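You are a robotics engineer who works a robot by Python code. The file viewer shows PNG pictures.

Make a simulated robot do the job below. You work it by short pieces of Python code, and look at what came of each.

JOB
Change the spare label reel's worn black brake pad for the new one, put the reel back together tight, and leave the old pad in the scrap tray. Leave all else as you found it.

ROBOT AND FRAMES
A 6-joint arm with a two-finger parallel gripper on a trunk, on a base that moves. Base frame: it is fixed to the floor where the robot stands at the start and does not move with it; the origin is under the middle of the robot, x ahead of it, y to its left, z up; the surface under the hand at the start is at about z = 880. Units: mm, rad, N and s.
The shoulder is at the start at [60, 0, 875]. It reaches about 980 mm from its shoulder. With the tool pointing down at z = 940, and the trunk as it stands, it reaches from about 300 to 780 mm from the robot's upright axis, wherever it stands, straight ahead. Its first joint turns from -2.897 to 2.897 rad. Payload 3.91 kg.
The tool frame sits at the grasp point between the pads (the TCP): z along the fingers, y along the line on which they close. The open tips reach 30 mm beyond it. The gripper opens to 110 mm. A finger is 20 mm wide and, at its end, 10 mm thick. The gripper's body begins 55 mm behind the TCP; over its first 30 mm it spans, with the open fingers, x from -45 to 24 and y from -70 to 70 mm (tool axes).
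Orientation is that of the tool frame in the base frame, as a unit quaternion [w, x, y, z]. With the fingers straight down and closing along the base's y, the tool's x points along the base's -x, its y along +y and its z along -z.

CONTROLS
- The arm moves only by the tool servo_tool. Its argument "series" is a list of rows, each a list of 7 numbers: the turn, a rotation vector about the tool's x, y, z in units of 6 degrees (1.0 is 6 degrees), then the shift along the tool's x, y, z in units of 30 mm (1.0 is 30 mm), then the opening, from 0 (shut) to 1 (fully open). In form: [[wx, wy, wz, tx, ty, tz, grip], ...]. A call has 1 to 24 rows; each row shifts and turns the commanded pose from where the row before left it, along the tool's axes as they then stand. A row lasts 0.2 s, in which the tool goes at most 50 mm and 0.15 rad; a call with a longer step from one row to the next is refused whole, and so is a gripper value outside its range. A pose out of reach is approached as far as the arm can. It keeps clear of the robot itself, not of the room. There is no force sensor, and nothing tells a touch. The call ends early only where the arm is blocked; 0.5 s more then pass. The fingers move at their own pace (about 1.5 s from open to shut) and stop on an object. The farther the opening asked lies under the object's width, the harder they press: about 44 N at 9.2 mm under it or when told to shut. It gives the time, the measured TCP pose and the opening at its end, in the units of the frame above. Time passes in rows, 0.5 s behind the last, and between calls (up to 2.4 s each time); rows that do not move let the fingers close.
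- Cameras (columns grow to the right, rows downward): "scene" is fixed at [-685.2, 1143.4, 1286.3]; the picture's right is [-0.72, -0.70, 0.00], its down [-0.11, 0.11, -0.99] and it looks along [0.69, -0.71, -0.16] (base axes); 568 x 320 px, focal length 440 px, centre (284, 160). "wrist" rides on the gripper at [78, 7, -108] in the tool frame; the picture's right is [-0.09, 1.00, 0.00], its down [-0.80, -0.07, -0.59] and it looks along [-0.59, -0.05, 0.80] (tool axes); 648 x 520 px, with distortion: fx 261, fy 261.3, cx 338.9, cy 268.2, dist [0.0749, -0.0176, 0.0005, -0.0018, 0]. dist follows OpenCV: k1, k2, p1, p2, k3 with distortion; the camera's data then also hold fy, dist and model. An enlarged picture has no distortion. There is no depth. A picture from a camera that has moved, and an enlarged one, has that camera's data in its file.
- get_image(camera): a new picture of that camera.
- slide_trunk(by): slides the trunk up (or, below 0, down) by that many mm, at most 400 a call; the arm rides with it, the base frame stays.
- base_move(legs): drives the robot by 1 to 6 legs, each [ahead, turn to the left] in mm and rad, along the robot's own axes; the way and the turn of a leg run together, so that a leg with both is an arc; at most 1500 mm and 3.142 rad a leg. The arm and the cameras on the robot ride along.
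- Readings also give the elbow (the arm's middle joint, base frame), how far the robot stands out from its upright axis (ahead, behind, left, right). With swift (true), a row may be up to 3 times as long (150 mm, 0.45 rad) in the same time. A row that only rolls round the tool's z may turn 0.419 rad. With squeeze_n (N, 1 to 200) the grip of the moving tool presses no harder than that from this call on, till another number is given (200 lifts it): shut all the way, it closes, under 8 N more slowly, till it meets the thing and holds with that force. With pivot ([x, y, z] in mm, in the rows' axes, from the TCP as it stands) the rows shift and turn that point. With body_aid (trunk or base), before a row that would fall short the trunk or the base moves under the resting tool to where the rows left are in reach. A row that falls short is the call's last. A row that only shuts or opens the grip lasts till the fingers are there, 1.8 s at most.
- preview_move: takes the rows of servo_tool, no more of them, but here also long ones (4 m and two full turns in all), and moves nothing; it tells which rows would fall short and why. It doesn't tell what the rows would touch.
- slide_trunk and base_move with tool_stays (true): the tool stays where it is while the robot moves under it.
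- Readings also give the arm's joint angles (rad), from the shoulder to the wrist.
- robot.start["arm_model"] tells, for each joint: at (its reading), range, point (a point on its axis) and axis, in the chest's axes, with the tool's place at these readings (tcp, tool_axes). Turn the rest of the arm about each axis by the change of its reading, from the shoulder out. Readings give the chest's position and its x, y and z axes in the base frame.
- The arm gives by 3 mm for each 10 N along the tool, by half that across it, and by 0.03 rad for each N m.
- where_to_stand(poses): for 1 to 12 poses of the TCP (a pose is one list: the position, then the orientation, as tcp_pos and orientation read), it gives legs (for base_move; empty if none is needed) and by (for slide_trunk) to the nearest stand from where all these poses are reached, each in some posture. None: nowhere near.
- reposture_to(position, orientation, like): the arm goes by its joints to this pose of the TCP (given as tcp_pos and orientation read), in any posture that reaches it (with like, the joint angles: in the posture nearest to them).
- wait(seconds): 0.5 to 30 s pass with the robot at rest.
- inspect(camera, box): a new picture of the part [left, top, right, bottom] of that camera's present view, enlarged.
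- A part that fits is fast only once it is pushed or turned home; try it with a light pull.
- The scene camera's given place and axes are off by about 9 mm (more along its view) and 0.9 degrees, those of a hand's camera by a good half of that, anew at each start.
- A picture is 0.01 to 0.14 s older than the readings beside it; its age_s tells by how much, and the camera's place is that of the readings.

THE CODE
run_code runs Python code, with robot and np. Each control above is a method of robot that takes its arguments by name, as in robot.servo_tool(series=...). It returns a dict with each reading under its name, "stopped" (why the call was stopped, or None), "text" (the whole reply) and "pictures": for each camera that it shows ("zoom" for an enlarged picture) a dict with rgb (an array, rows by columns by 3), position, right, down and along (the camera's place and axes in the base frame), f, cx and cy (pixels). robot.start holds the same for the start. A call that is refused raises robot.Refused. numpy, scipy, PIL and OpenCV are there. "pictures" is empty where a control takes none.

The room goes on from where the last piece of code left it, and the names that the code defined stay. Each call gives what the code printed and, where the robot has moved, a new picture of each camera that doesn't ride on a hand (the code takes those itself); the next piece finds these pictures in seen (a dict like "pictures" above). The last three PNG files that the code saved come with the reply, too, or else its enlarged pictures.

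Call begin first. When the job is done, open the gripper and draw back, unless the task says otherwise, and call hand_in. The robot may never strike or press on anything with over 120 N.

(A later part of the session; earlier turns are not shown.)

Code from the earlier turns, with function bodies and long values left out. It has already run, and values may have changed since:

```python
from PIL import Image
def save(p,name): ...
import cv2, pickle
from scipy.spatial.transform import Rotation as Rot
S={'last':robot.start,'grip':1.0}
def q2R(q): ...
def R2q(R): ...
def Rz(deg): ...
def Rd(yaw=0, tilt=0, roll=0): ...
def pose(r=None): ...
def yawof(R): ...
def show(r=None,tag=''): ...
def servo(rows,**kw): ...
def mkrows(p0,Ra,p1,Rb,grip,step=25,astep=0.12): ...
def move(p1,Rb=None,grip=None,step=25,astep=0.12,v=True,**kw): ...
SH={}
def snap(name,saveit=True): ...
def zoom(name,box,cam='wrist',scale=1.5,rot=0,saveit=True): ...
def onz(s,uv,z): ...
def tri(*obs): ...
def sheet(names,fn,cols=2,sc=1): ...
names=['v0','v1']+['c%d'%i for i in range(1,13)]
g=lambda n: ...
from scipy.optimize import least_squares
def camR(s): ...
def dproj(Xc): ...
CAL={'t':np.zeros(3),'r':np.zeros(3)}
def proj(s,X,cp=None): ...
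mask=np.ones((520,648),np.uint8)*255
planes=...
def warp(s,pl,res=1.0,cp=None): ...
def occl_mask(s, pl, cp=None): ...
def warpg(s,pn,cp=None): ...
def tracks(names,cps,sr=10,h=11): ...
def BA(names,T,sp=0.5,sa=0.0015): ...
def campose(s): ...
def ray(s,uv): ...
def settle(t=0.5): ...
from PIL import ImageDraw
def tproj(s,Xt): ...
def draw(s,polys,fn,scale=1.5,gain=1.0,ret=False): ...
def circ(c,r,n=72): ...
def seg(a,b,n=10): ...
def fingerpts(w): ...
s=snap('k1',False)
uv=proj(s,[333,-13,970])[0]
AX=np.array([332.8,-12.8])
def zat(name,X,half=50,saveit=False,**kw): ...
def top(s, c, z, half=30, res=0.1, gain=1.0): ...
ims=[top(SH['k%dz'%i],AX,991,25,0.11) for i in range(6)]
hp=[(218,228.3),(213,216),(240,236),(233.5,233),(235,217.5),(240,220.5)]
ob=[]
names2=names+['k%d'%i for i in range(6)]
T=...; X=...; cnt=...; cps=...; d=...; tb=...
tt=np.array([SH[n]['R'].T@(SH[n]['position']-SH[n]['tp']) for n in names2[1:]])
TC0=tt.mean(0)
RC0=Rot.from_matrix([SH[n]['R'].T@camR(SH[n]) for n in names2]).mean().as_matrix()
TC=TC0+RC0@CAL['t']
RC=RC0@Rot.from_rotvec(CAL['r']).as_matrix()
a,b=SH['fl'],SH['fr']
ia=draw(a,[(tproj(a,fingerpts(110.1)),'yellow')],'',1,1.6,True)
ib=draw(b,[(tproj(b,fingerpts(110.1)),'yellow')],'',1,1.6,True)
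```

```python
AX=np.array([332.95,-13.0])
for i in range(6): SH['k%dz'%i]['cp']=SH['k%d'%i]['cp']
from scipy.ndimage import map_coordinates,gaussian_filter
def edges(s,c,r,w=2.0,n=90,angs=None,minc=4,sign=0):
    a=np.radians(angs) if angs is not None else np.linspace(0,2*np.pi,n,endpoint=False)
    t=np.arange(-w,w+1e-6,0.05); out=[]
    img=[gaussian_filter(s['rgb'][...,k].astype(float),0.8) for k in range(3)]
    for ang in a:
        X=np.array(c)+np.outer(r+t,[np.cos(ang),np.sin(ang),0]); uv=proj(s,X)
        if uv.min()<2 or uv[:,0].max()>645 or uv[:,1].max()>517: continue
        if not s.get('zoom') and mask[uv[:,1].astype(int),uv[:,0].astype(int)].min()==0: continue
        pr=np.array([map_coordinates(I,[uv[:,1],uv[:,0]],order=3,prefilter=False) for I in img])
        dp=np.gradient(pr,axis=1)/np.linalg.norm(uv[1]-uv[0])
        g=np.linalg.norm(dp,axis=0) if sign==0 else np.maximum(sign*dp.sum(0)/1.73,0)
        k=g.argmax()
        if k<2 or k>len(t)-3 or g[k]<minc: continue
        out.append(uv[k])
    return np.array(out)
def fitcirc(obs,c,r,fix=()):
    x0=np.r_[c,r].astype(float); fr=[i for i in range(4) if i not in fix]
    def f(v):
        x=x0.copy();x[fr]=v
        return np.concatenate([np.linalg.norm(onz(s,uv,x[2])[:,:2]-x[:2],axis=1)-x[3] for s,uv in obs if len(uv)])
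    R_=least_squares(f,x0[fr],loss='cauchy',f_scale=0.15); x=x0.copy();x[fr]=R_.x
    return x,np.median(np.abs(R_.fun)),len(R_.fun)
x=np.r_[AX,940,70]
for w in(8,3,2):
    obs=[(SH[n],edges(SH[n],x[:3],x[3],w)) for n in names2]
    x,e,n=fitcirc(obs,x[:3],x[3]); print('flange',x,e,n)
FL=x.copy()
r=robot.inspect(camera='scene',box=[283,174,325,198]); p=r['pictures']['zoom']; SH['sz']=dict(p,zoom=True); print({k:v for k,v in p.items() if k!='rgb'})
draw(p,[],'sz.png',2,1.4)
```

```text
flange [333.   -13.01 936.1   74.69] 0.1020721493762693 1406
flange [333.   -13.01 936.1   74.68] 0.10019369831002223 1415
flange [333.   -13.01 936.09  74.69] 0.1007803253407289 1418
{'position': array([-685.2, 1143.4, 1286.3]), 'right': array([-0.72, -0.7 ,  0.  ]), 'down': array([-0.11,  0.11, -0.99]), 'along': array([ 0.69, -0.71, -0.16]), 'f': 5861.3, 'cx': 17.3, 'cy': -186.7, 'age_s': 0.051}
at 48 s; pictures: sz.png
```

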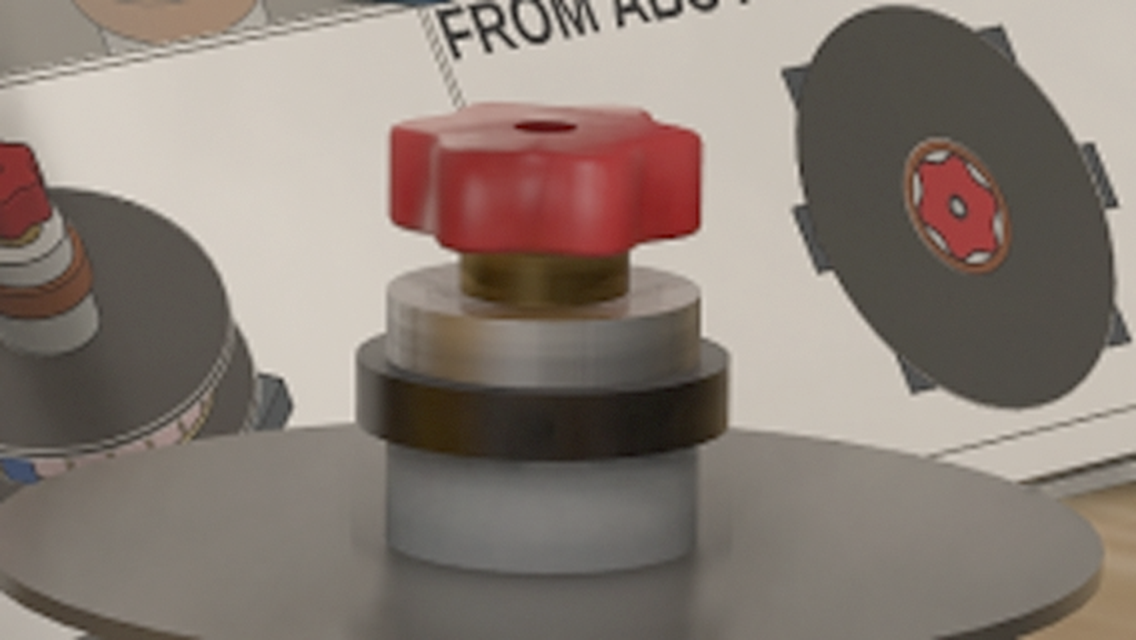

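```python
# mosaics
planes['table'][0][2]=np.median(X[tb,2])
Xc=X[np.array([t[0]=='card' for t in T])]
for k in range(3):
    c=Xc.mean(0);nrm=np.linalg.svd(Xc-c)[2][2];dd=(Xc-c)@nrm;Xc=Xc[np.abs(dd)<2.5*dd.std()]
o_,a_,b_,W,H=planes['card'];o_=o_-nrm*((o_-c)@nrm);a_=a_-nrm*(a_@nrm);a_/=np.linalg.norm(a_);b2=np.cross(nrm,a_);b2*=np.sign(b2@b_);planes['card']=(o_,a_,b2,W,H)
MOS={}
for pn in planes:
    st=[]
    for n in names2:
        im,m=warpg(SH[n],pn); m=cv2.erode(m,np.ones((9,9),np.uint8)); im[m==0]=np.nan; st.append(im)
    st=np.array(st); cntm=(~np.isnan(st)).sum(0)
    import warnings
    with warnings.catch_warnings():
        warnings.simplefilter('ignore'); mo=np.nan_to_num(np.nanmedian(st,0)).astype(np.float32)
    mm=cv2.erode((cntm>=3).astype(np.uint8),np.ones((25,25),np.uint8),borderValue=0)
    if pn=='card': mm[:14]=0;mm[:,:14]=0;mm[:,405:]=0;mm[285:]=0
    pts=cv2.goodFeaturesToTrack(mo,150,0.01,12,mask=mm,blockSize=7)[:,0].astype(int)
    MOS[pn]=(mo,pts)
def localize(s,v=False,useflange=True):
    s.pop('cp',None); o0,Rc0=campose(s)
    # fuse both readings as the prior
    o1=s['tp']+s['R']@TC; R1=s['R']@RC
    Rm=Rot.from_matrix([Rc0,R1]).mean().as_matrix(); om=(o0+o1)/2
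    s['cp']=(om,Rm); h=11;sr=4; P=[];U=[]
    for pn in planes:
        o,a,b,W,H=planes[pn]; im,m=warpg(s,pn); er=cv2.erode(m,np.ones((2*h+5,2*h+5),np.uint8),borderValue=0); mo,pts=MOS[pn]
        for x,y in pts:
            if x<h+sr or y<h+sr or x>=W-h-sr or y>=H-h-sr or not er[y,x]: continue
            c=cv2.matchTemplate(im[y-h-sr:y+h+sr+1,x-h-sr:x+h+sr+1],mo[y-h:y+h+1,x-h:x+h+1],cv2.TM_CCOEFF_NORMED); _,mx,_,(i,j)=cv2.minMaxLoc(c)
            if mx<0.8 or i in(0,2*sr) or j in(0,2*sr): continue
            Hs=np.array([[c[j,i+1]-2*c[j,i]+c[j,i-1],(c[j+1,i+1]-c[j+1,i-1]-c[j-1,i+1]+c[j-1,i-1])/4],[0,c[j+1,i]-2*c[j,i]+c[j-1,i]]]);Hs[1,0]=Hs[0,1]
            if np.linalg.eigvalsh(Hs).max()>-0.012: continue
            dd=-np.linalg.solve(Hs,[(c[j,i+1]-c[j,i-1])/2,(c[j+1,i]-c[j-1,i])/2])
            if np.abs(dd).max()>1: continue
            P.append(o+x*a+y*b);U.append(proj(s,o+(x+i-sr+dd[0])*a+(y+j-sr+dd[1])*b)[0])
    E=edges(s,FL[:3],FL[3],3) if useflange else []
    P=np.array(P);U=np.array(U)
    def f(x):
        s['cp']=(om+x[:3],Rot.from_rotvec(x[3:]/1000).as_matrix()@Rm); r=[]
        if len(P): r.append(((proj(s,P)-U)/0.2).ravel())
        if len(E): r.append((np.linalg.norm(onz(s,E,FL[2])[:,:2]-FL[:2],axis=1)-FL[3])/0.5)
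        r=np.concatenate(r) if r else np.zeros(0)
        r=np.sign(r)*np.sqrt(2*np.log1p(r*r/2))
        return np.r_[r,x[:3]/0.6,x[3:]/1.2]
    R_=least_squares(f,np.zeros(6),diff_step=None,x_scale=1.0); f(R_.x)
    o,Rc=s['cp']; Rt=Rc@RC.T; s['P']=o-Rt@TC; s['RT']=Rt
    if v: print('  loc',s['P'],'yaw %.2f'%yawof(Rt),'z',np.round(Rt[:,2],4).tolist(),'n',len(P),len(E),'corr',R_.x)
    return s['P'],Rt
CMD={}
def loc(name='L',v=True,**kw):
    s=snap(name,False); return localize(s,v,**kw)
def sync(p=None,R=None):
    if p is None: p,R=loc(v=False)
    CMD['p']=np.array(p,float);CMD['R']=R.copy()
def run(rows,**kw):
    for i in range(0,len(rows),24):
        r=servo(rows[i:i+24],**kw)
        for row in rows[i:i+24]:
            CMD['p']=CMD['p']+CMD['R']@np.array(row[3:6])*30; CMD['R']=CMD['R']@Rot.from_rotvec(np.array(row[:3])*np.radians(6)).as_matrix()
        if r['stopped']: print('STOPPED',r['stopped']); sync(*pose()); break
    return r
def go(p=None,R=None,grip=None,step=25,astep=0.12,v=True,**kw):
    p=CMD['p'] if p is None else p; R=CMD['R'] if R is None else R; grip=S['grip'] if grip is None else grip
    r=run(mkrows(CMD['p'],CMD['R'],p,R,grip,step,astep),**kw)
    if v: rep()
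    return r
def rep():
    r=S['last'];p,R=pose(); e=Rot.from_matrix(R@CMD['R'].T).as_rotvec()
    print('t',r['time_s'],'p',p,'yaw %.1f'%yawof(R),'err',p-CMD['p'],'aerr(mrad)',np.round(e*1000,0),'w',r['width'],r['stopped'] or '')
def W_(mm): return float(np.clip(mm/110.,0,1))
sync(*loc())
for z,yaw in[(1040,-144.7),(1050,-120),(1035,-144.7)]:
    go([*AX,z],Rd(yaw)); settle(); rep(); loc()
```

```text
loc [ 332.07  -13.06 1049.97] yaw -160.06 z [0.0025, -0.0005, -1.0] n 9 86 corr [-0.24 -0.46  0.   -0.26 -0.26 -0.18]
t 49.2 p [ 333.2  -12.9 1039.4] yaw -144.4 err [ 0.25  0.1  -0.6 ] aerr(mrad) [-2. -1.  6.] w 110.1 
t 49.7 p [ 333.2  -13.  1039.4] yaw -144.5 err [ 0.25  0.   -0.6 ] aerr(mrad) [-2. -1.  4.] w 110.1 
  loc [ 333.69  -13.12 1039.69] yaw -144.49 z [0.0008, -0.001, -1.0] n 13 82 corr [ 0.15 -0.38  0.6   0.24 -0.04 -0.29]
t 51.0 p [ 333.7  -10.5 1050.5] yaw -119.7 err [0.75 2.5  0.5 ] aerr(mrad) [-3. -2.  4.] w 110.1 
t 51.5 p [ 334.   -10.8 1050.5] yaw -119.7 err [1.05 2.2  0.5 ] aerr(mrad) [-3. -2.  4.] w 110.1 
  loc [ 333.42  -12.82 1050.07] yaw -119.79 z [0.0022, -0.0017, -1.0] n 29 79 corr [ 0.1  -0.89  0.21  0.68  0.08 -0.76]
t 52.8 p [ 333.8  -10.9 1035.9] yaw -144.6 err [0.85 2.1  0.9 ] aerr(mrad) [-2. -1.  1.] w 110.1 
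t 53.3 p [ 333.9  -10.8 1035.9] yaw -144.5 err [0.95 2.2  0.9 ] aerr(mrad) [-2. -1.  4.] w 110.1 
  loc [ 333.47  -12.51 1035.37] yaw -144.47 z [0.0007, -0.0014, -1.0] n 14 80 corr [-0.06 -1.26  0.11  0.46 -0.06 -0.02]
at 53 s; pictures: scene
```

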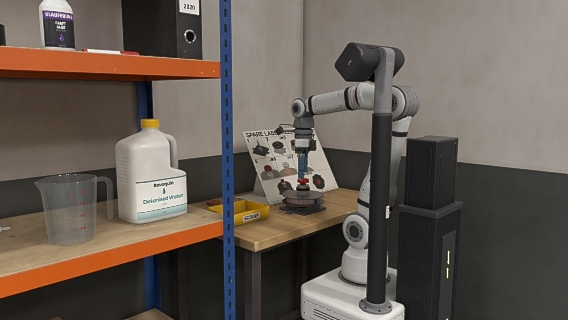

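```python
CMD['p']=CMD['p']+[0.55,0.2,0.05]; CMD['R']=Rot.from_rotvec([-0.0012,-0.001,0.003]).as_matrix()@CMD['R']
go([*AX,1030],Rd(-144.7),grip=W_(52)); settle(1.0)
go([*AX,1010.5],step=8); settle(); rep(); loc('g0')
zat('g0z',[*AX,985],70,saveit=True)
def sz(name='sz',box=[283,168,325,198],gain=1.4):
    r=robot.inspect(camera='scene',box=box); p=r['pictures']['zoom']; SH[name]=dict(p,zoom=True); draw(p,[],name+'.png',2,gain)
sz()
```

```text
t 54.3 p [ 333.7  -12.6 1029.2] yaw -145.0 err [ 0.75  0.4  -0.8 ] aerr(mrad) [-2. -1. -5.] w 51.9 
t 56.3 p [ 333.6  -12.4 1009.7] yaw -145.0 err [ 0.65  0.6  -0.8 ] aerr(mrad) [-2. -1. -5.] w 51.9 
t 56.8 p [ 333.5  -12.4 1010. ] yaw -145.0 err [ 0.55  0.6  -0.5 ] aerr(mrad) [-2. -1. -5.] w 51.9 
  loc [ 333.16  -13.59 1010.43] yaw -144.97 z [-0.0, -0.0014, -1.0] n 9 59 corr [ 0.22 -0.64  0.37  0.14  0.22 -0.27]
at 57 s; pictures: scene, g0z.png, sz.png
```

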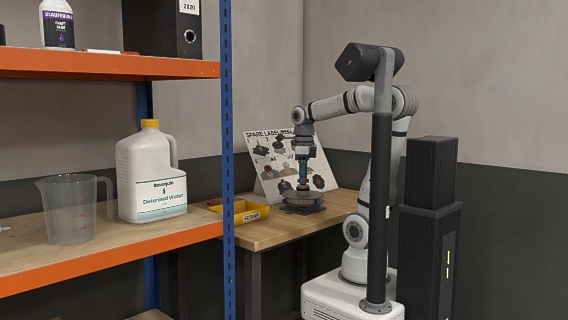

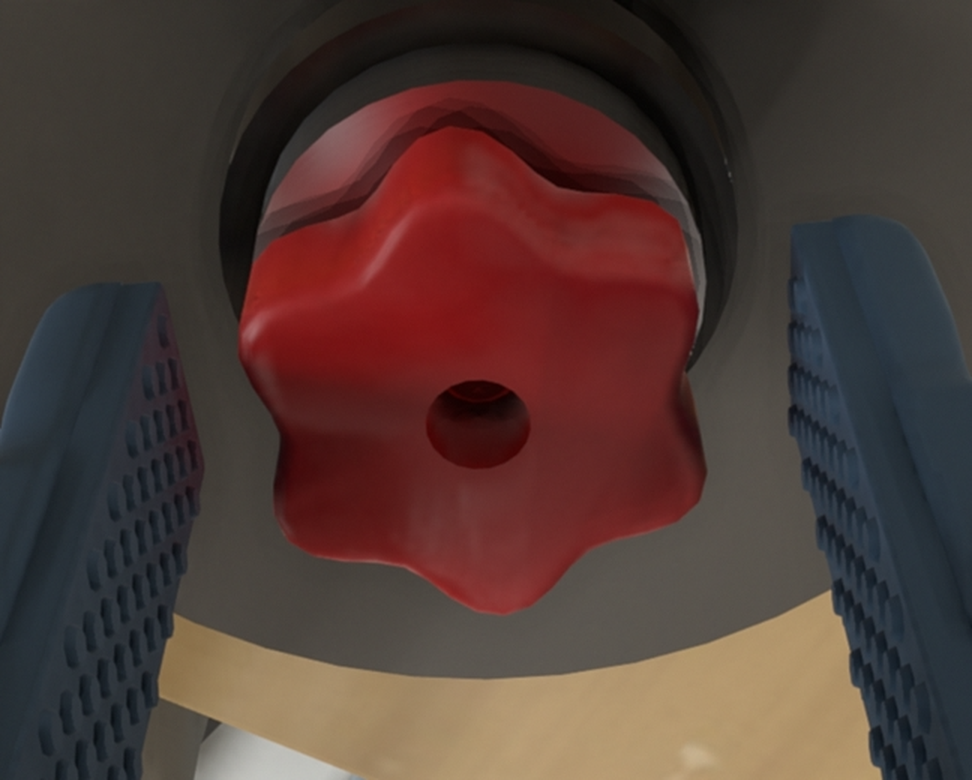

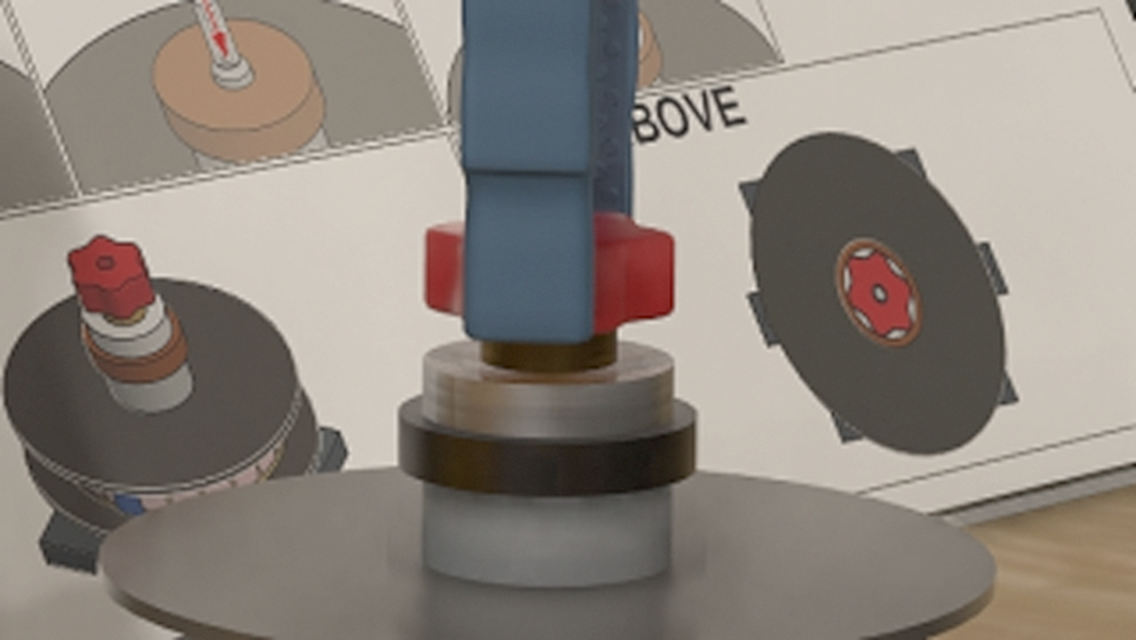

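```python
def grip(g,**kw):
    r=run([[0,0,0,0,0,0,g]],**kw); settle(); rep(); return r
def turn(deg,dz=0,rate=12,v=True,**kw):
    # ccw from above by deg; dz up
    n=int(np.ceil(abs(deg)/rate)); rows=[[0,0,-deg/n/6,0,0,-dz/n/30,S['grip']]]*n
    r=run(rows,**kw)
    if v: rep()
    return r
grip(W_(40)); grip(0.0); loc('g1')
for k in range(3):
    r=turn(10,rate=4); 
    if r['stopped']: break
    loc('g1')
zat('g1z',[*AX,985],70,saveit=True); sz()
```

```text
t 58.0 p [ 333.2  -11.9 1009.8] yaw -145.0 err [ 0.25  1.1  -0.7 ] aerr(mrad) [ 0.  0. -5.] w 41.5 
t 59.1 p [ 333.1  -11.9 1009.8] yaw -145.0 err [ 0.15  1.1  -0.7 ] aerr(mrad) [ 0.  0. -5.] w 40.8 
  loc [ 332.84  -13.19 1010.34] yaw -144.98 z [-0.0004, -0.0001, -1.0] n 8 58 corr [ 0.26 -0.73  0.49  0.08 -0.02 -0.35]
t 60.0 p [ 333.1  -11.9 1009.9] yaw -135.0 err [ 0.15  1.1  -0.6 ] aerr(mrad) [-3.  1. -5.] w 40.8 
  loc [ 332.84  -13.26 1010.13] yaw -135.01 z [-0.0001, -0.0012, -1.0] n 13 55 corr [ 0.09 -0.87  0.19  0.5  -0.16 -1.16]
t 61.0 p [ 333.1  -11.9 1009.9] yaw -125.2 err [ 0.15  1.1  -0.6 ] aerr(mrad) [-1.  2. -9.] w 40.8 
  loc [ 332.88  -13.35 1010.18] yaw -125.31 z [-0.0001, -0.0012, -1.0] n 15 57 corr [-0.43 -1.15  0.5  -0.09 -0.18 -1.63]
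t 61.8 p [ 333.1  -11.9 1009.9] yaw -115.3 err [ 0.15  1.1  -0.6 ] aerr(mrad) [ -1.   2. -11.] w 40.8 
  loc [ 333.1   -13.4  1010.21] yaw -115.22 z [-0.0008, -0.0003, -1.0] n 15 56 corr [-0.11 -0.7   0.55  0.52  0.51  0.28]
at 62 s; pictures: scene, g1z.png, sz.png
```

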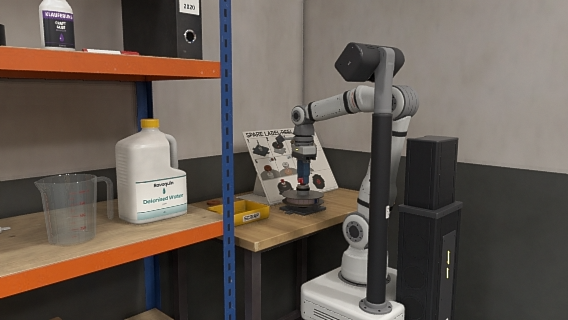

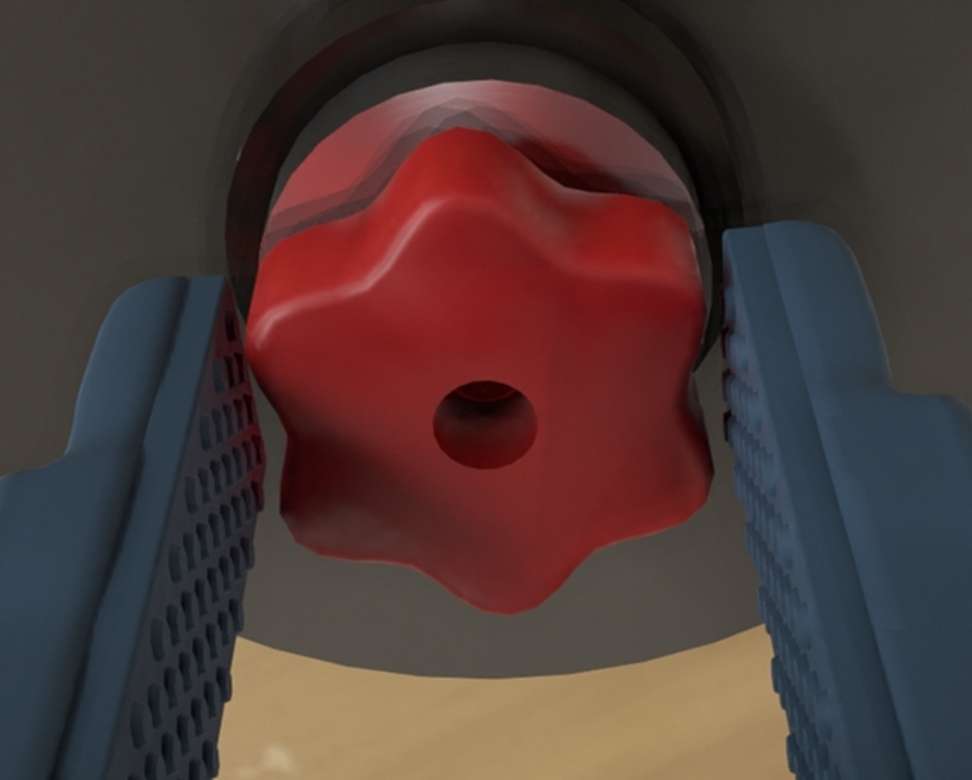

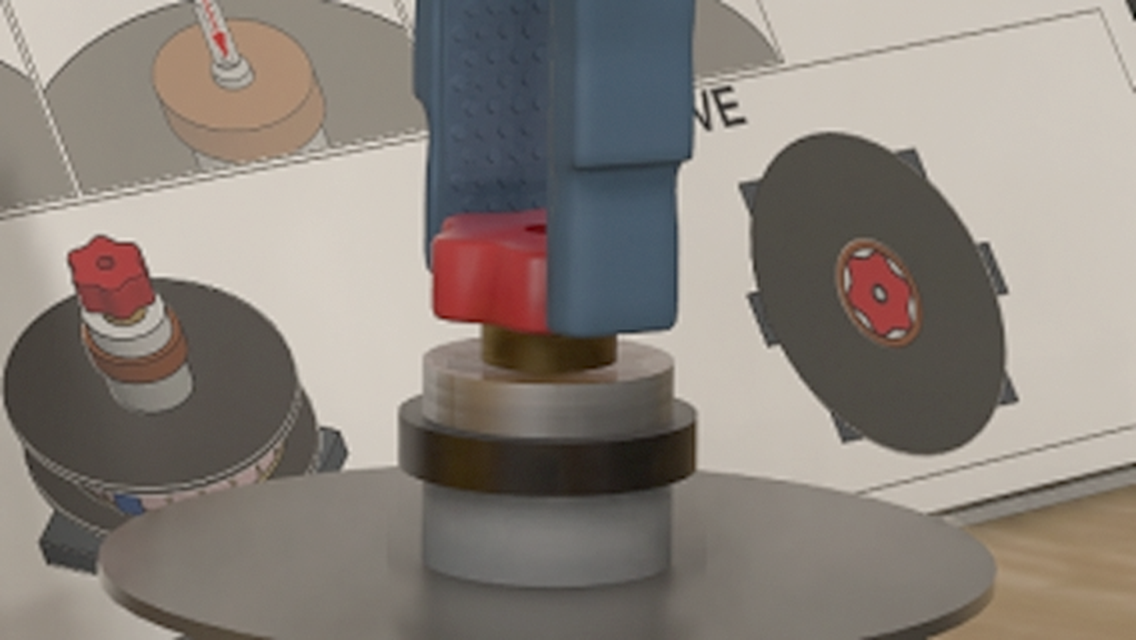

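```python
for k in range(3):
    r=turn(90,dz=0.4,rate=10)
    if r['stopped']: break
    loc('g1'); print('  cmd',CMD['p'])
zat('g1z',[*AX,985],70,saveit=True); sz()
```

```text
t 64.0 p [ 333.1  -11.9 1010.2] yaw -24.6 err [ 0.15  1.1  -0.7 ] aerr(mrad) [-0. -2.  2.] w 40.8 
  loc [ 333.19  -12.91 1010.54] yaw -24.63 z [0.0019, -0.0008, -1.0] n 10 64 corr [ 0.51 -1.02 -0.17 -0.42  0.04 -0.28]
  cmd [ 332.95  -13.   1010.9 ]
t 66.2 p [ 333.5  -12.4 1010.5] yaw 65.3 err [ 0.55  0.6  -0.8 ] aerr(mrad) [ 1. -2. -1.] w 40.8 
  loc [ 332.99  -12.78 1010.81] yaw 65.03 z [0.0003, 0.0011, -1.0] n 16 62 corr [-0.1  -0.38  0.22 -0.14  0.48 -3.33]
  cmd [ 332.95  -13.   1011.3 ]
t 68.4 p [ 333.6  -12.4 1010.8] yaw 155.2 err [ 0.65  0.6  -0.9 ] aerr(mrad) [ 0.  2. -2.] w 40.8 
  loc [ 332.72  -12.95 1011.26] yaw 155.05 z [-0.0004, -0.0003, -1.0] n 5 66 corr [-0.35 -0.77  0.9  -0.36 -0.06 -0.78]
  cmd [ 332.95  -13.   1011.7 ]
at 68 s; pictures: scene, g1z.png, sz.png
```

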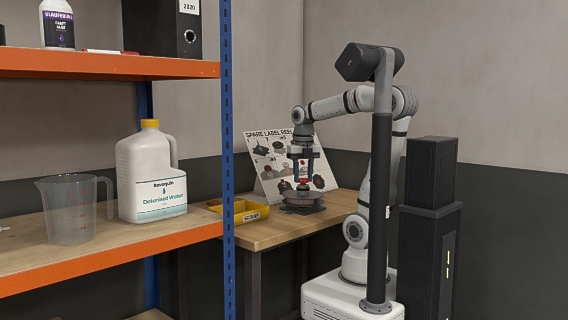

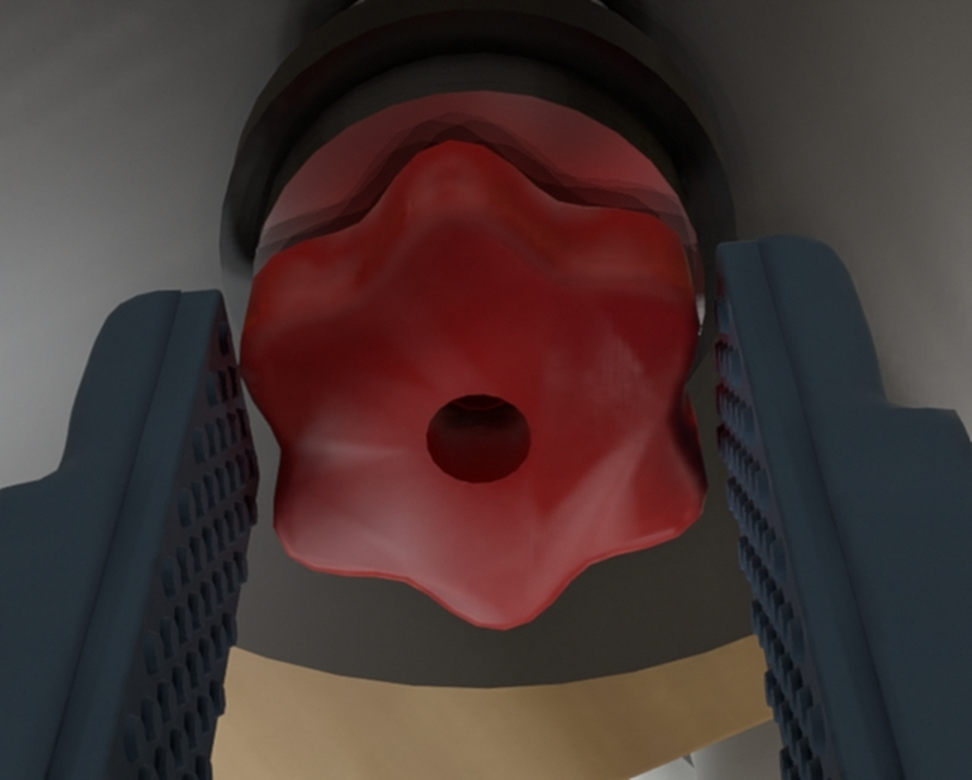

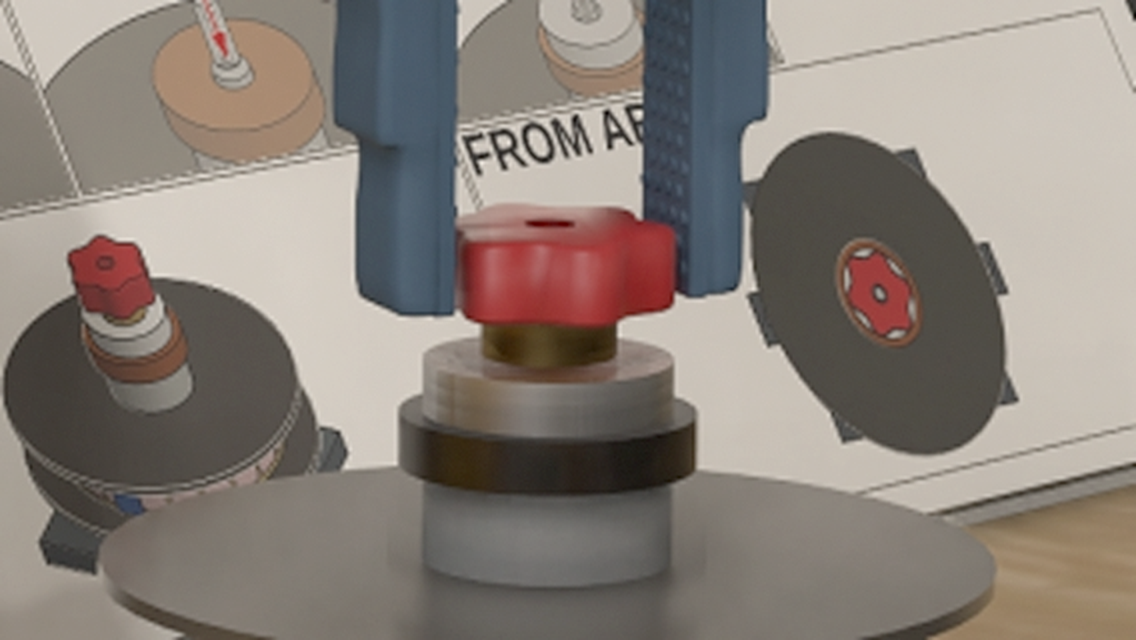

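```python
TOT=300
def pulltest(d=3.0):
    p0,_=loc(v=False); z0=S['last']['tcp_pos'][2]
    go(CMD['p']+[0,0,d],v=False,step=2); p1,_=loc(v=False); z1=S['last']['tcp_pos'][2]
    print('  pull: cmd z %.2f, cam z %.2f -> %.2f, read %.1f -> %.1f'%(CMD['p'][2]-d,p0[2],p1[2],z0,z1),'w',S['last']['width'])
    return p1[2]-p0[2]
def unscrew_stroke():
    global TOT
    run([[0,0,0,0,0,0,W_(54)]]); turn(-300,rate=20,v=False)
    run([[0,0,0,0,0,0,0]]); 
    r=turn(300,dz=1.04,rate=14); TOT+=300
    return r
free=False
for k in range(3):
    dz=pulltest()
    if dz>2.0: free=True; print('free?'); break
    go(CMD['p']-[0,0,3],v=False)
    r=unscrew_stroke(); print('TOT',TOT)
    if r['stopped']: break
zat('g1z',[*AX,985],70,saveit=True); sz()
```

```text
pull: cmd z 1011.70, cam z 1011.28 -> 1011.26, read 1010.8 -> 1010.8 w 40.8
t 79.7 p [ 332.4  -12.1 1012.2] yaw 155.4 err [-0.55  0.9  -0.54] aerr(mrad) [0. 0. 2.] w 40.8 
TOT 600
  pull: cmd z 1012.74, cam z 1011.71 -> 1011.69, read 1012.2 -> 1012.2 w 40.8
t 90.9 p [ 333.2  -12.7 1011.3] yaw 155.6 err [ 0.25  0.3  -2.48] aerr(mrad) [ 4. -1.  6.] w 40.9 
TOT 900
  pull: cmd z 1013.78, cam z 1010.99 -> 1010.98, read 1011.3 -> 1011.3 w 40.9
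t 102.1 p [ 332.5  -11.8 1010.8] yaw 155.5 err [-0.45  1.2  -4.02] aerr(mrad) [ 3. -3.  4.] w 40.7 
TOT 1200
at 102 s; pictures: scene, g1z.png, sz.png
```

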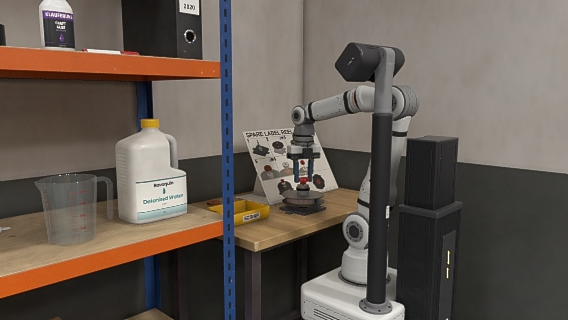

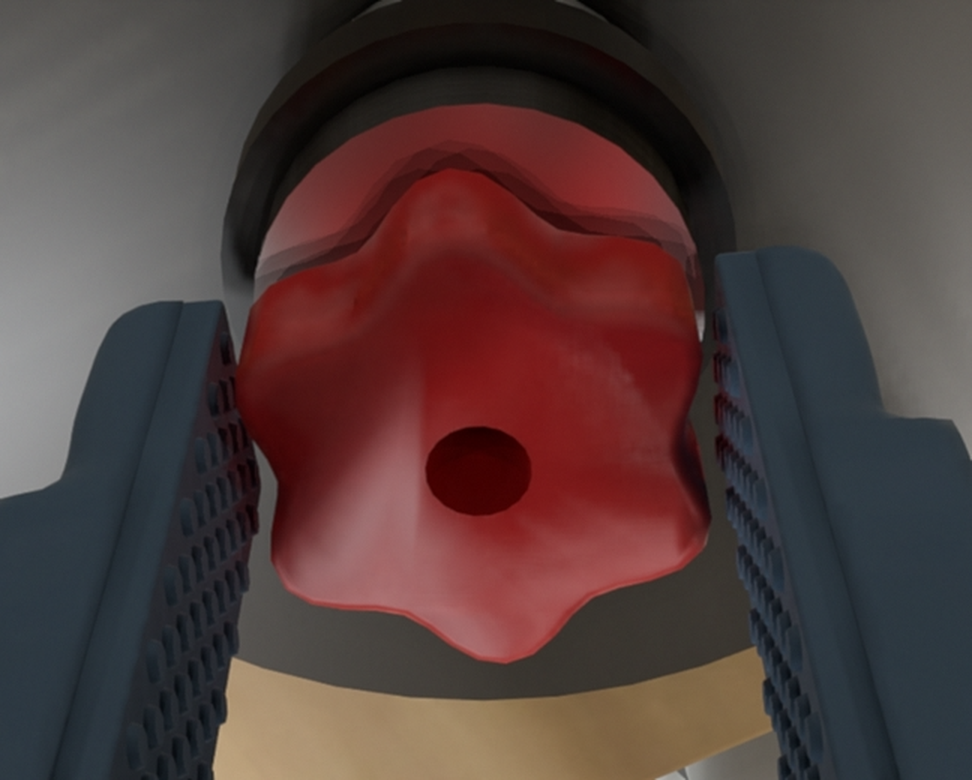

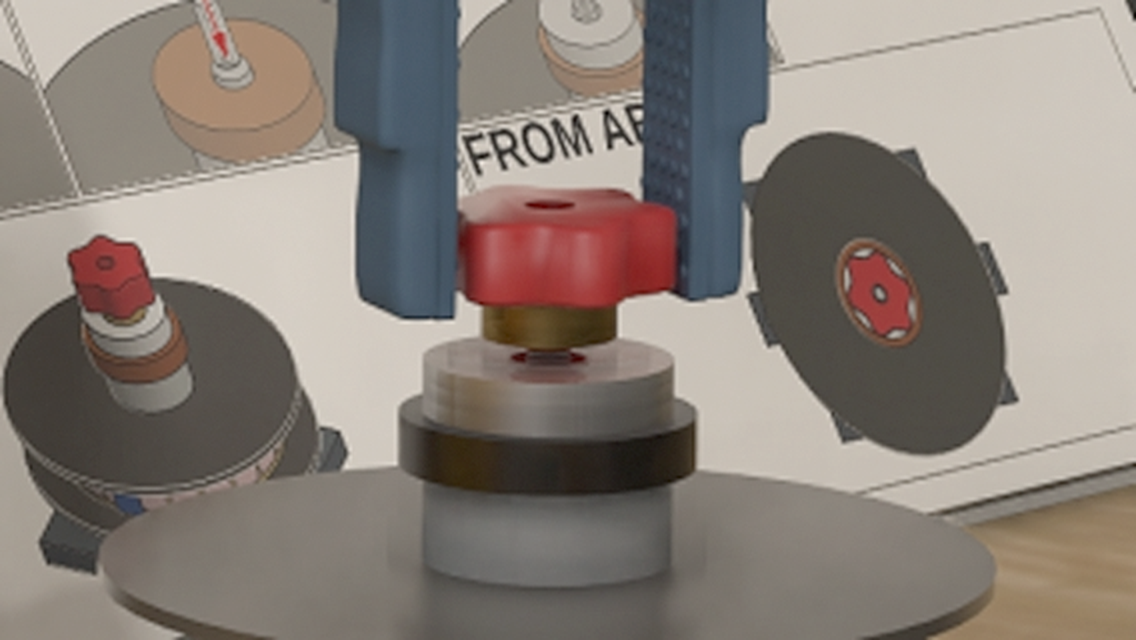

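```python
def center(z,yaw,tol=0.35,v=True,xy=None):
    xy=AX if xy is None else xy
    for k in range(3):
        p,R=loc(v=False)
        e=p-np.r_[xy,z]; ea=Rot.from_matrix(R@Rd(yaw).T).as_rotvec()
        if v: print('   center err',e,np.round(ea*1000,1),'cmd-true',CMD['p']-p)
        sync(p,R)
        if np.abs(e).max()<tol and np.abs(ea[:2]).max()<0.004 and abs(ea[2])<0.015: break
        go([*xy,z],Rd(yaw),v=False)
def unscrew_stroke():
    global TOT
    run([[0,0,0,0,0,0,W_(54)]]); turn(-300,rate=20,v=False)
    center(1010.0+TOT/360*1.25,-144.7,tol=0.5)
    run([[0,0,0,0,0,0,0]]); 
    r=turn(300,dz=1.04,rate=14); TOT+=300
    return r
free=False
for k in range(3):
    dz=pulltest()
    if dz>1.5: free=True; print('free?'); break
    go(CMD['p']-[0,0,3],v=False)
    r=unscrew_stroke(); print('TOT',TOT)
    if r['stopped']: break
zat('g1z',[*AX,985],70,saveit=True); sz()
```

```text
pull: cmd z 1014.82, cam z 1010.78 -> 1010.74, read 1010.8 -> 1010.8 w 40.7
   center err [ 0.15 -0.01 -4.57] [ 0.1  5.5 -0.8] cmd-true [-0.15  0.01  5.23]
   center err [-0.46  0.04  0.61] [-0.3 -4.5  1.3] cmd-true [ 0.46 -0.04 -0.61]
   center err [-0.23  0.1   0.37] [-0.  -1.4  2.2] cmd-true [ 0.23 -0.1  -0.37]
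t 114.7 p [ 333.3  -12.6 1014.7] yaw 155.4 err [ 0.58  0.3  -0.87] aerr(mrad) [ 0.  1. -0.] w 40.6 
TOT 1500
  pull: cmd z 1015.57, cam z 1015.15 -> 1017.53, read 1014.7 -> 1017.3 w 40.6
free?
at 116 s; pictures: scene, g1z.png, sz.png
```

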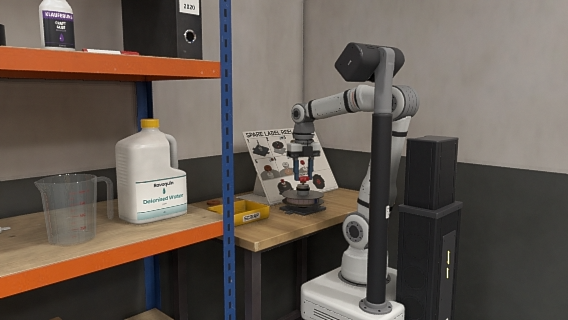

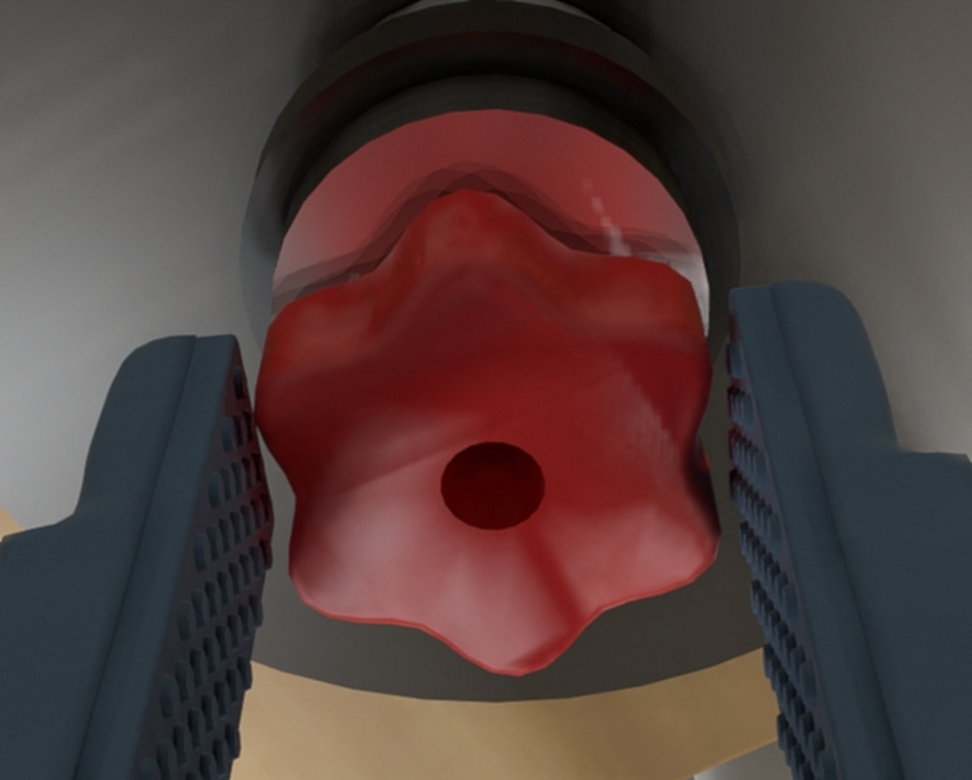

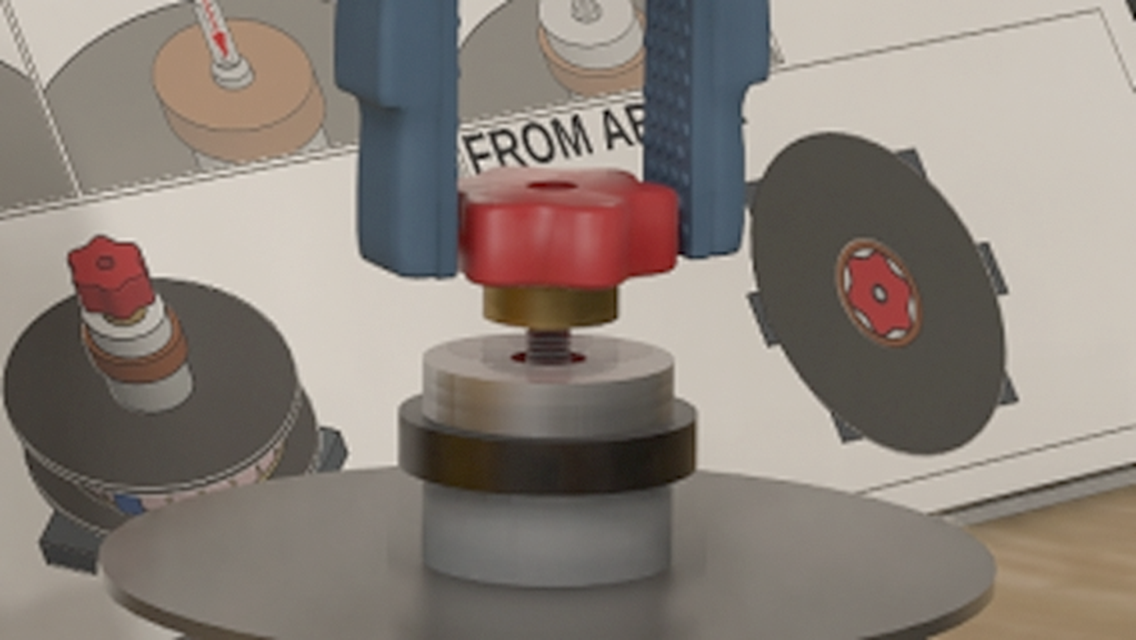

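```python
go(CMD['p']+[0,0,8],step=3); loc(); sz('sz0')
go(CMD['p']+[0,0,30],step=8); loc(); 
zat('g1z',[*AX,985],70,saveit=True); sz()
```

```text
t 116.5 p [ 333.1  -12.6 1024.4] yaw 155.3 err [ 0.38  0.3  -2.17] aerr(mrad) [-2. -0. -2.] w 40.6 
  loc [ 332.59  -13.   1025.2 ] yaw 155.29 z [0.0021, -0.0017, -1.0] n 5 73 corr [-0.14 -0.5   0.54  0.17 -0.27 -0.39]
t 117.7 p [ 332.4  -12.5 1055.9] yaw 155.3 err [-0.32  0.4  -0.67] aerr(mrad) [ 0.  1. -2.] w 40.6 
  loc [ 332.87  -12.64 1055.35] yaw 155.29 z [0.0002, -0.0007, -1.0] n 5 70 corr [ 0.46 -0.16  0.37 -0.54 -0.17 -0.1 ]
at 118 s; pictures: scene, sz0.png, g1z.png, sz.png
```

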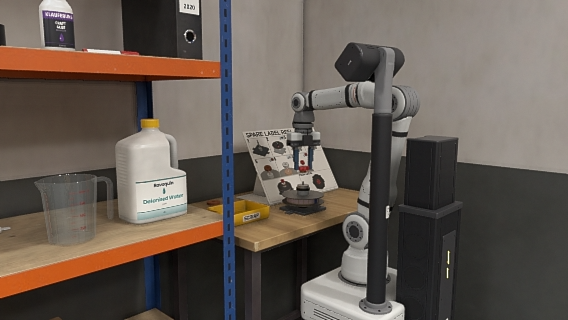

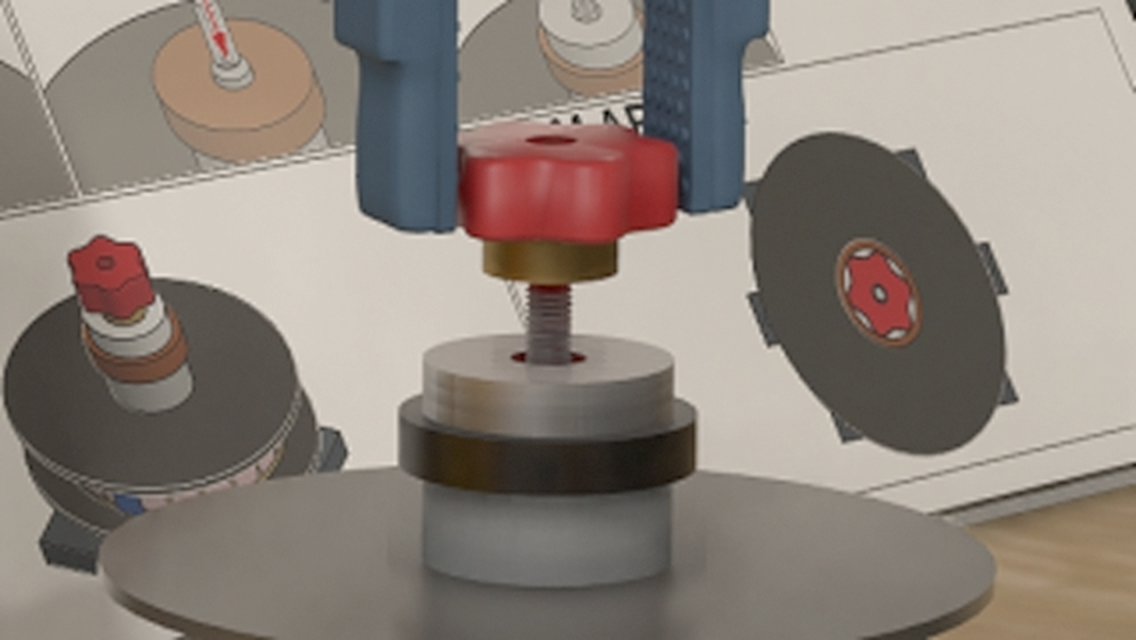

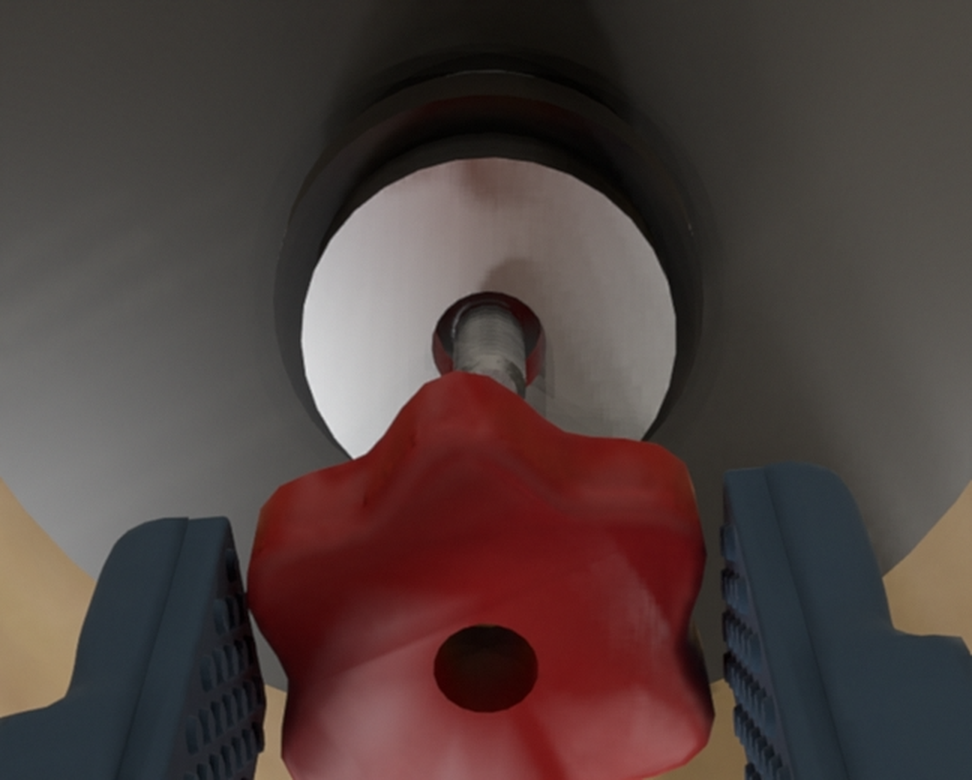

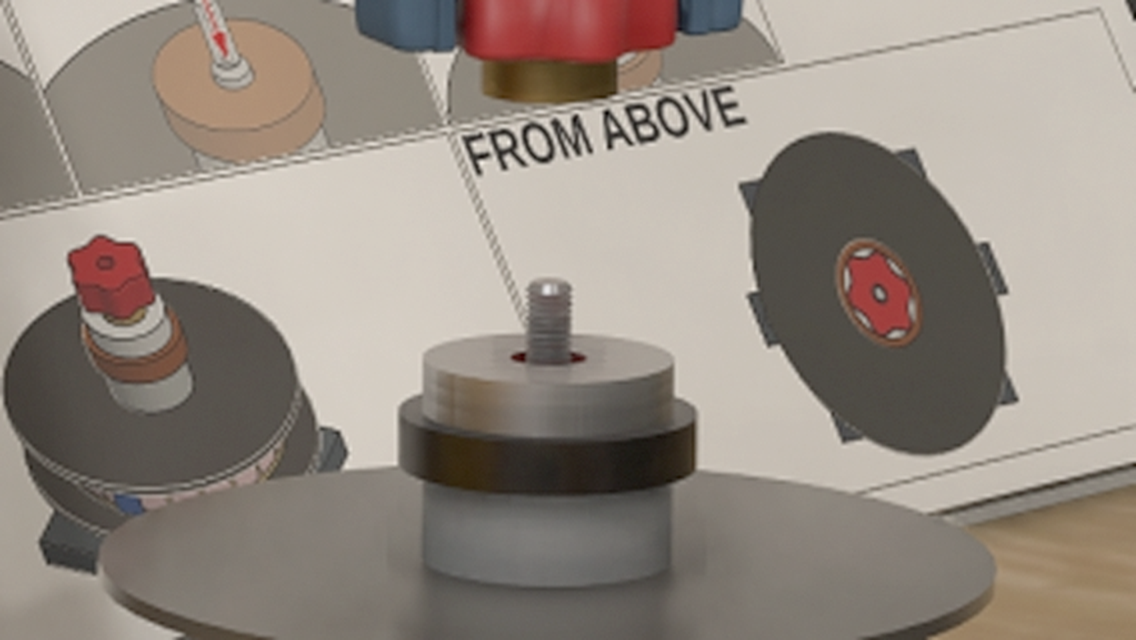

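```python
def toolview(s):
    t=dict(s); t['cp']=(np.array([TC[0],TC[1],TC[2]]),RC); return t   # base := tool frame
def fit_in_tool(s,zt,r,w=2.0,c=(0,0),fix=(2,),**kw):
    t=toolview(s); x=np.r_[c,zt,r]
    for ww in (w,w/2):
        E=edges(t,x[:3],x[3],ww,**kw); x,e,n=fitcirc([(t,E)],x[:3],x[3],fix)
    return x,round(e,3),n
SH['knobref']=SH['g1z']
print('knob hole in tool',fit_in_tool(SH['knobref'],17.5,4.3,1.5,minc=1))
sync()
KP=np.array([350.,-170])
go([*AX,1056],Rd(35.3),astep=0.14)
go([*KP,1056],Rd(0)); go([*KP,945],step=20); settle(); p,R=loc('kp'); sync(p,R)
Image.fromarray(SH['kp']['rgb']).save('w.png')
```

```text
knob hole in tool (array([ 0.14,  0.06, 17.5 ,  4.29]), np.float64(0.004), 90)
t 121.1 p [ 332.2  -12.4 1056. ] yaw 35.4 err [-0.75  0.6   0.  ] aerr(mrad) [0. 0. 1.] w 40.6 
t 122.9 p [ 351.2 -170.2 1055.4] yaw 0.1 err [ 1.2 -0.2 -0.6] aerr(mrad) [-0. -2.  2.] w 40.6 
t 124.6 p [ 350.4 -168.2  943.4] yaw 0.2 err [ 0.4  1.8 -1.6] aerr(mrad) [-0. -2.  4.] w 40.6 
  loc [ 350.97 -168.19  945.25] yaw 0.10 z [0.0021, -0.0012, -1.0] n 7 23 corr [ 0.64  0.24  0.73 -1.07  0.46 -0.59]
at 125 s; pictures: scene, w.png
```

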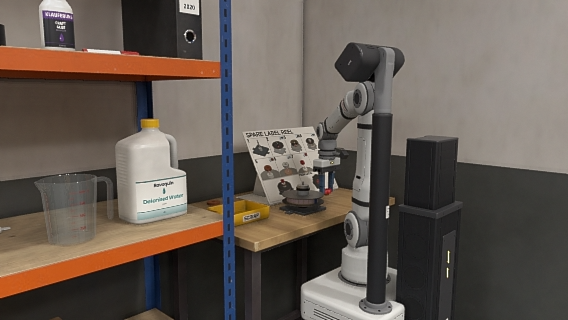

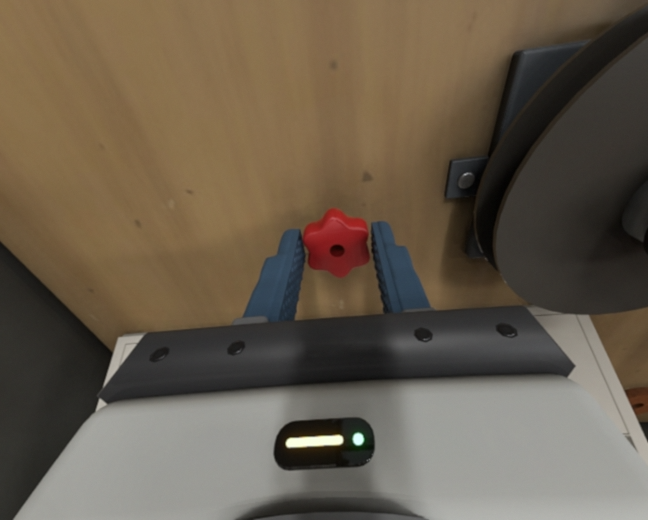

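```python
go([*KP,924],step=8); loc()
go([*KP,919.0],step=2); loc()
sz('sz0',[312,180,348,202])
grip(W_(60)); 
go([*KP,960],step=12); loc('kp'); zat('kpz',[*KP,900],60,saveit=True)
x=np.r_[KP,902,4.3]
s=SH['kpz']; s['cp']=SH['kp']['cp']
for ww in(2.5,1): x,e,n=fitcirc([(s,edges(s,x[:3],x[3],ww,minc=1))],x[:3],x[3],(2,))
print(x,e,n); KPm=x[:2].copy()
```

```text
t 126.2 p [ 349.  -171.8  922.7] yaw 0.1 err [-1.  -1.8 -1.3] aerr(mrad) [1. 0. 0.] w 40.6 
  loc [ 349.27 -171.84  923.62] yaw 0.06 z [0.0028, -0.0013, -1.0] n 7 19 corr [-0.03  0.93  0.55 -1.53 -0.24  0.13]
t 127.0 p [ 350.1 -170.7  919.4] yaw 0.2 err [ 0.1 -0.7  0.4] aerr(mrad) [1. 0. 2.] w 40.6 
  loc [ 349.58 -171.94  919.76] yaw 0.09 z [0.0024, -0.0013, -1.0] n 6 18 corr [-0.14 -0.03 -0.03 -1.05  0.07 -1.33]
t 128.2 p [ 348.5 -172.2  918. ] yaw 0.2 err [-1.5 -2.2 -1. ] aerr(mrad) [1. 0. 2.] w 59.8 
t 129.4 p [ 349.7 -171.4  957.4] yaw 0.2 err [-0.3 -1.4 -2.6] aerr(mrad) [1. 0. 2.] w 59.8 
  loc [ 349.52 -171.79  958.74] yaw 0.10 z [0.0011, -0.0012, -1.0] n 7 27 corr [ 0.24  0.44  1.1  -1.33  0.53 -1.29]
[ 349.82 -171.85  902.      4.31] 0.0018381692536086902 90
at 129 s; pictures: scene, sz0.png, kpz.png
```

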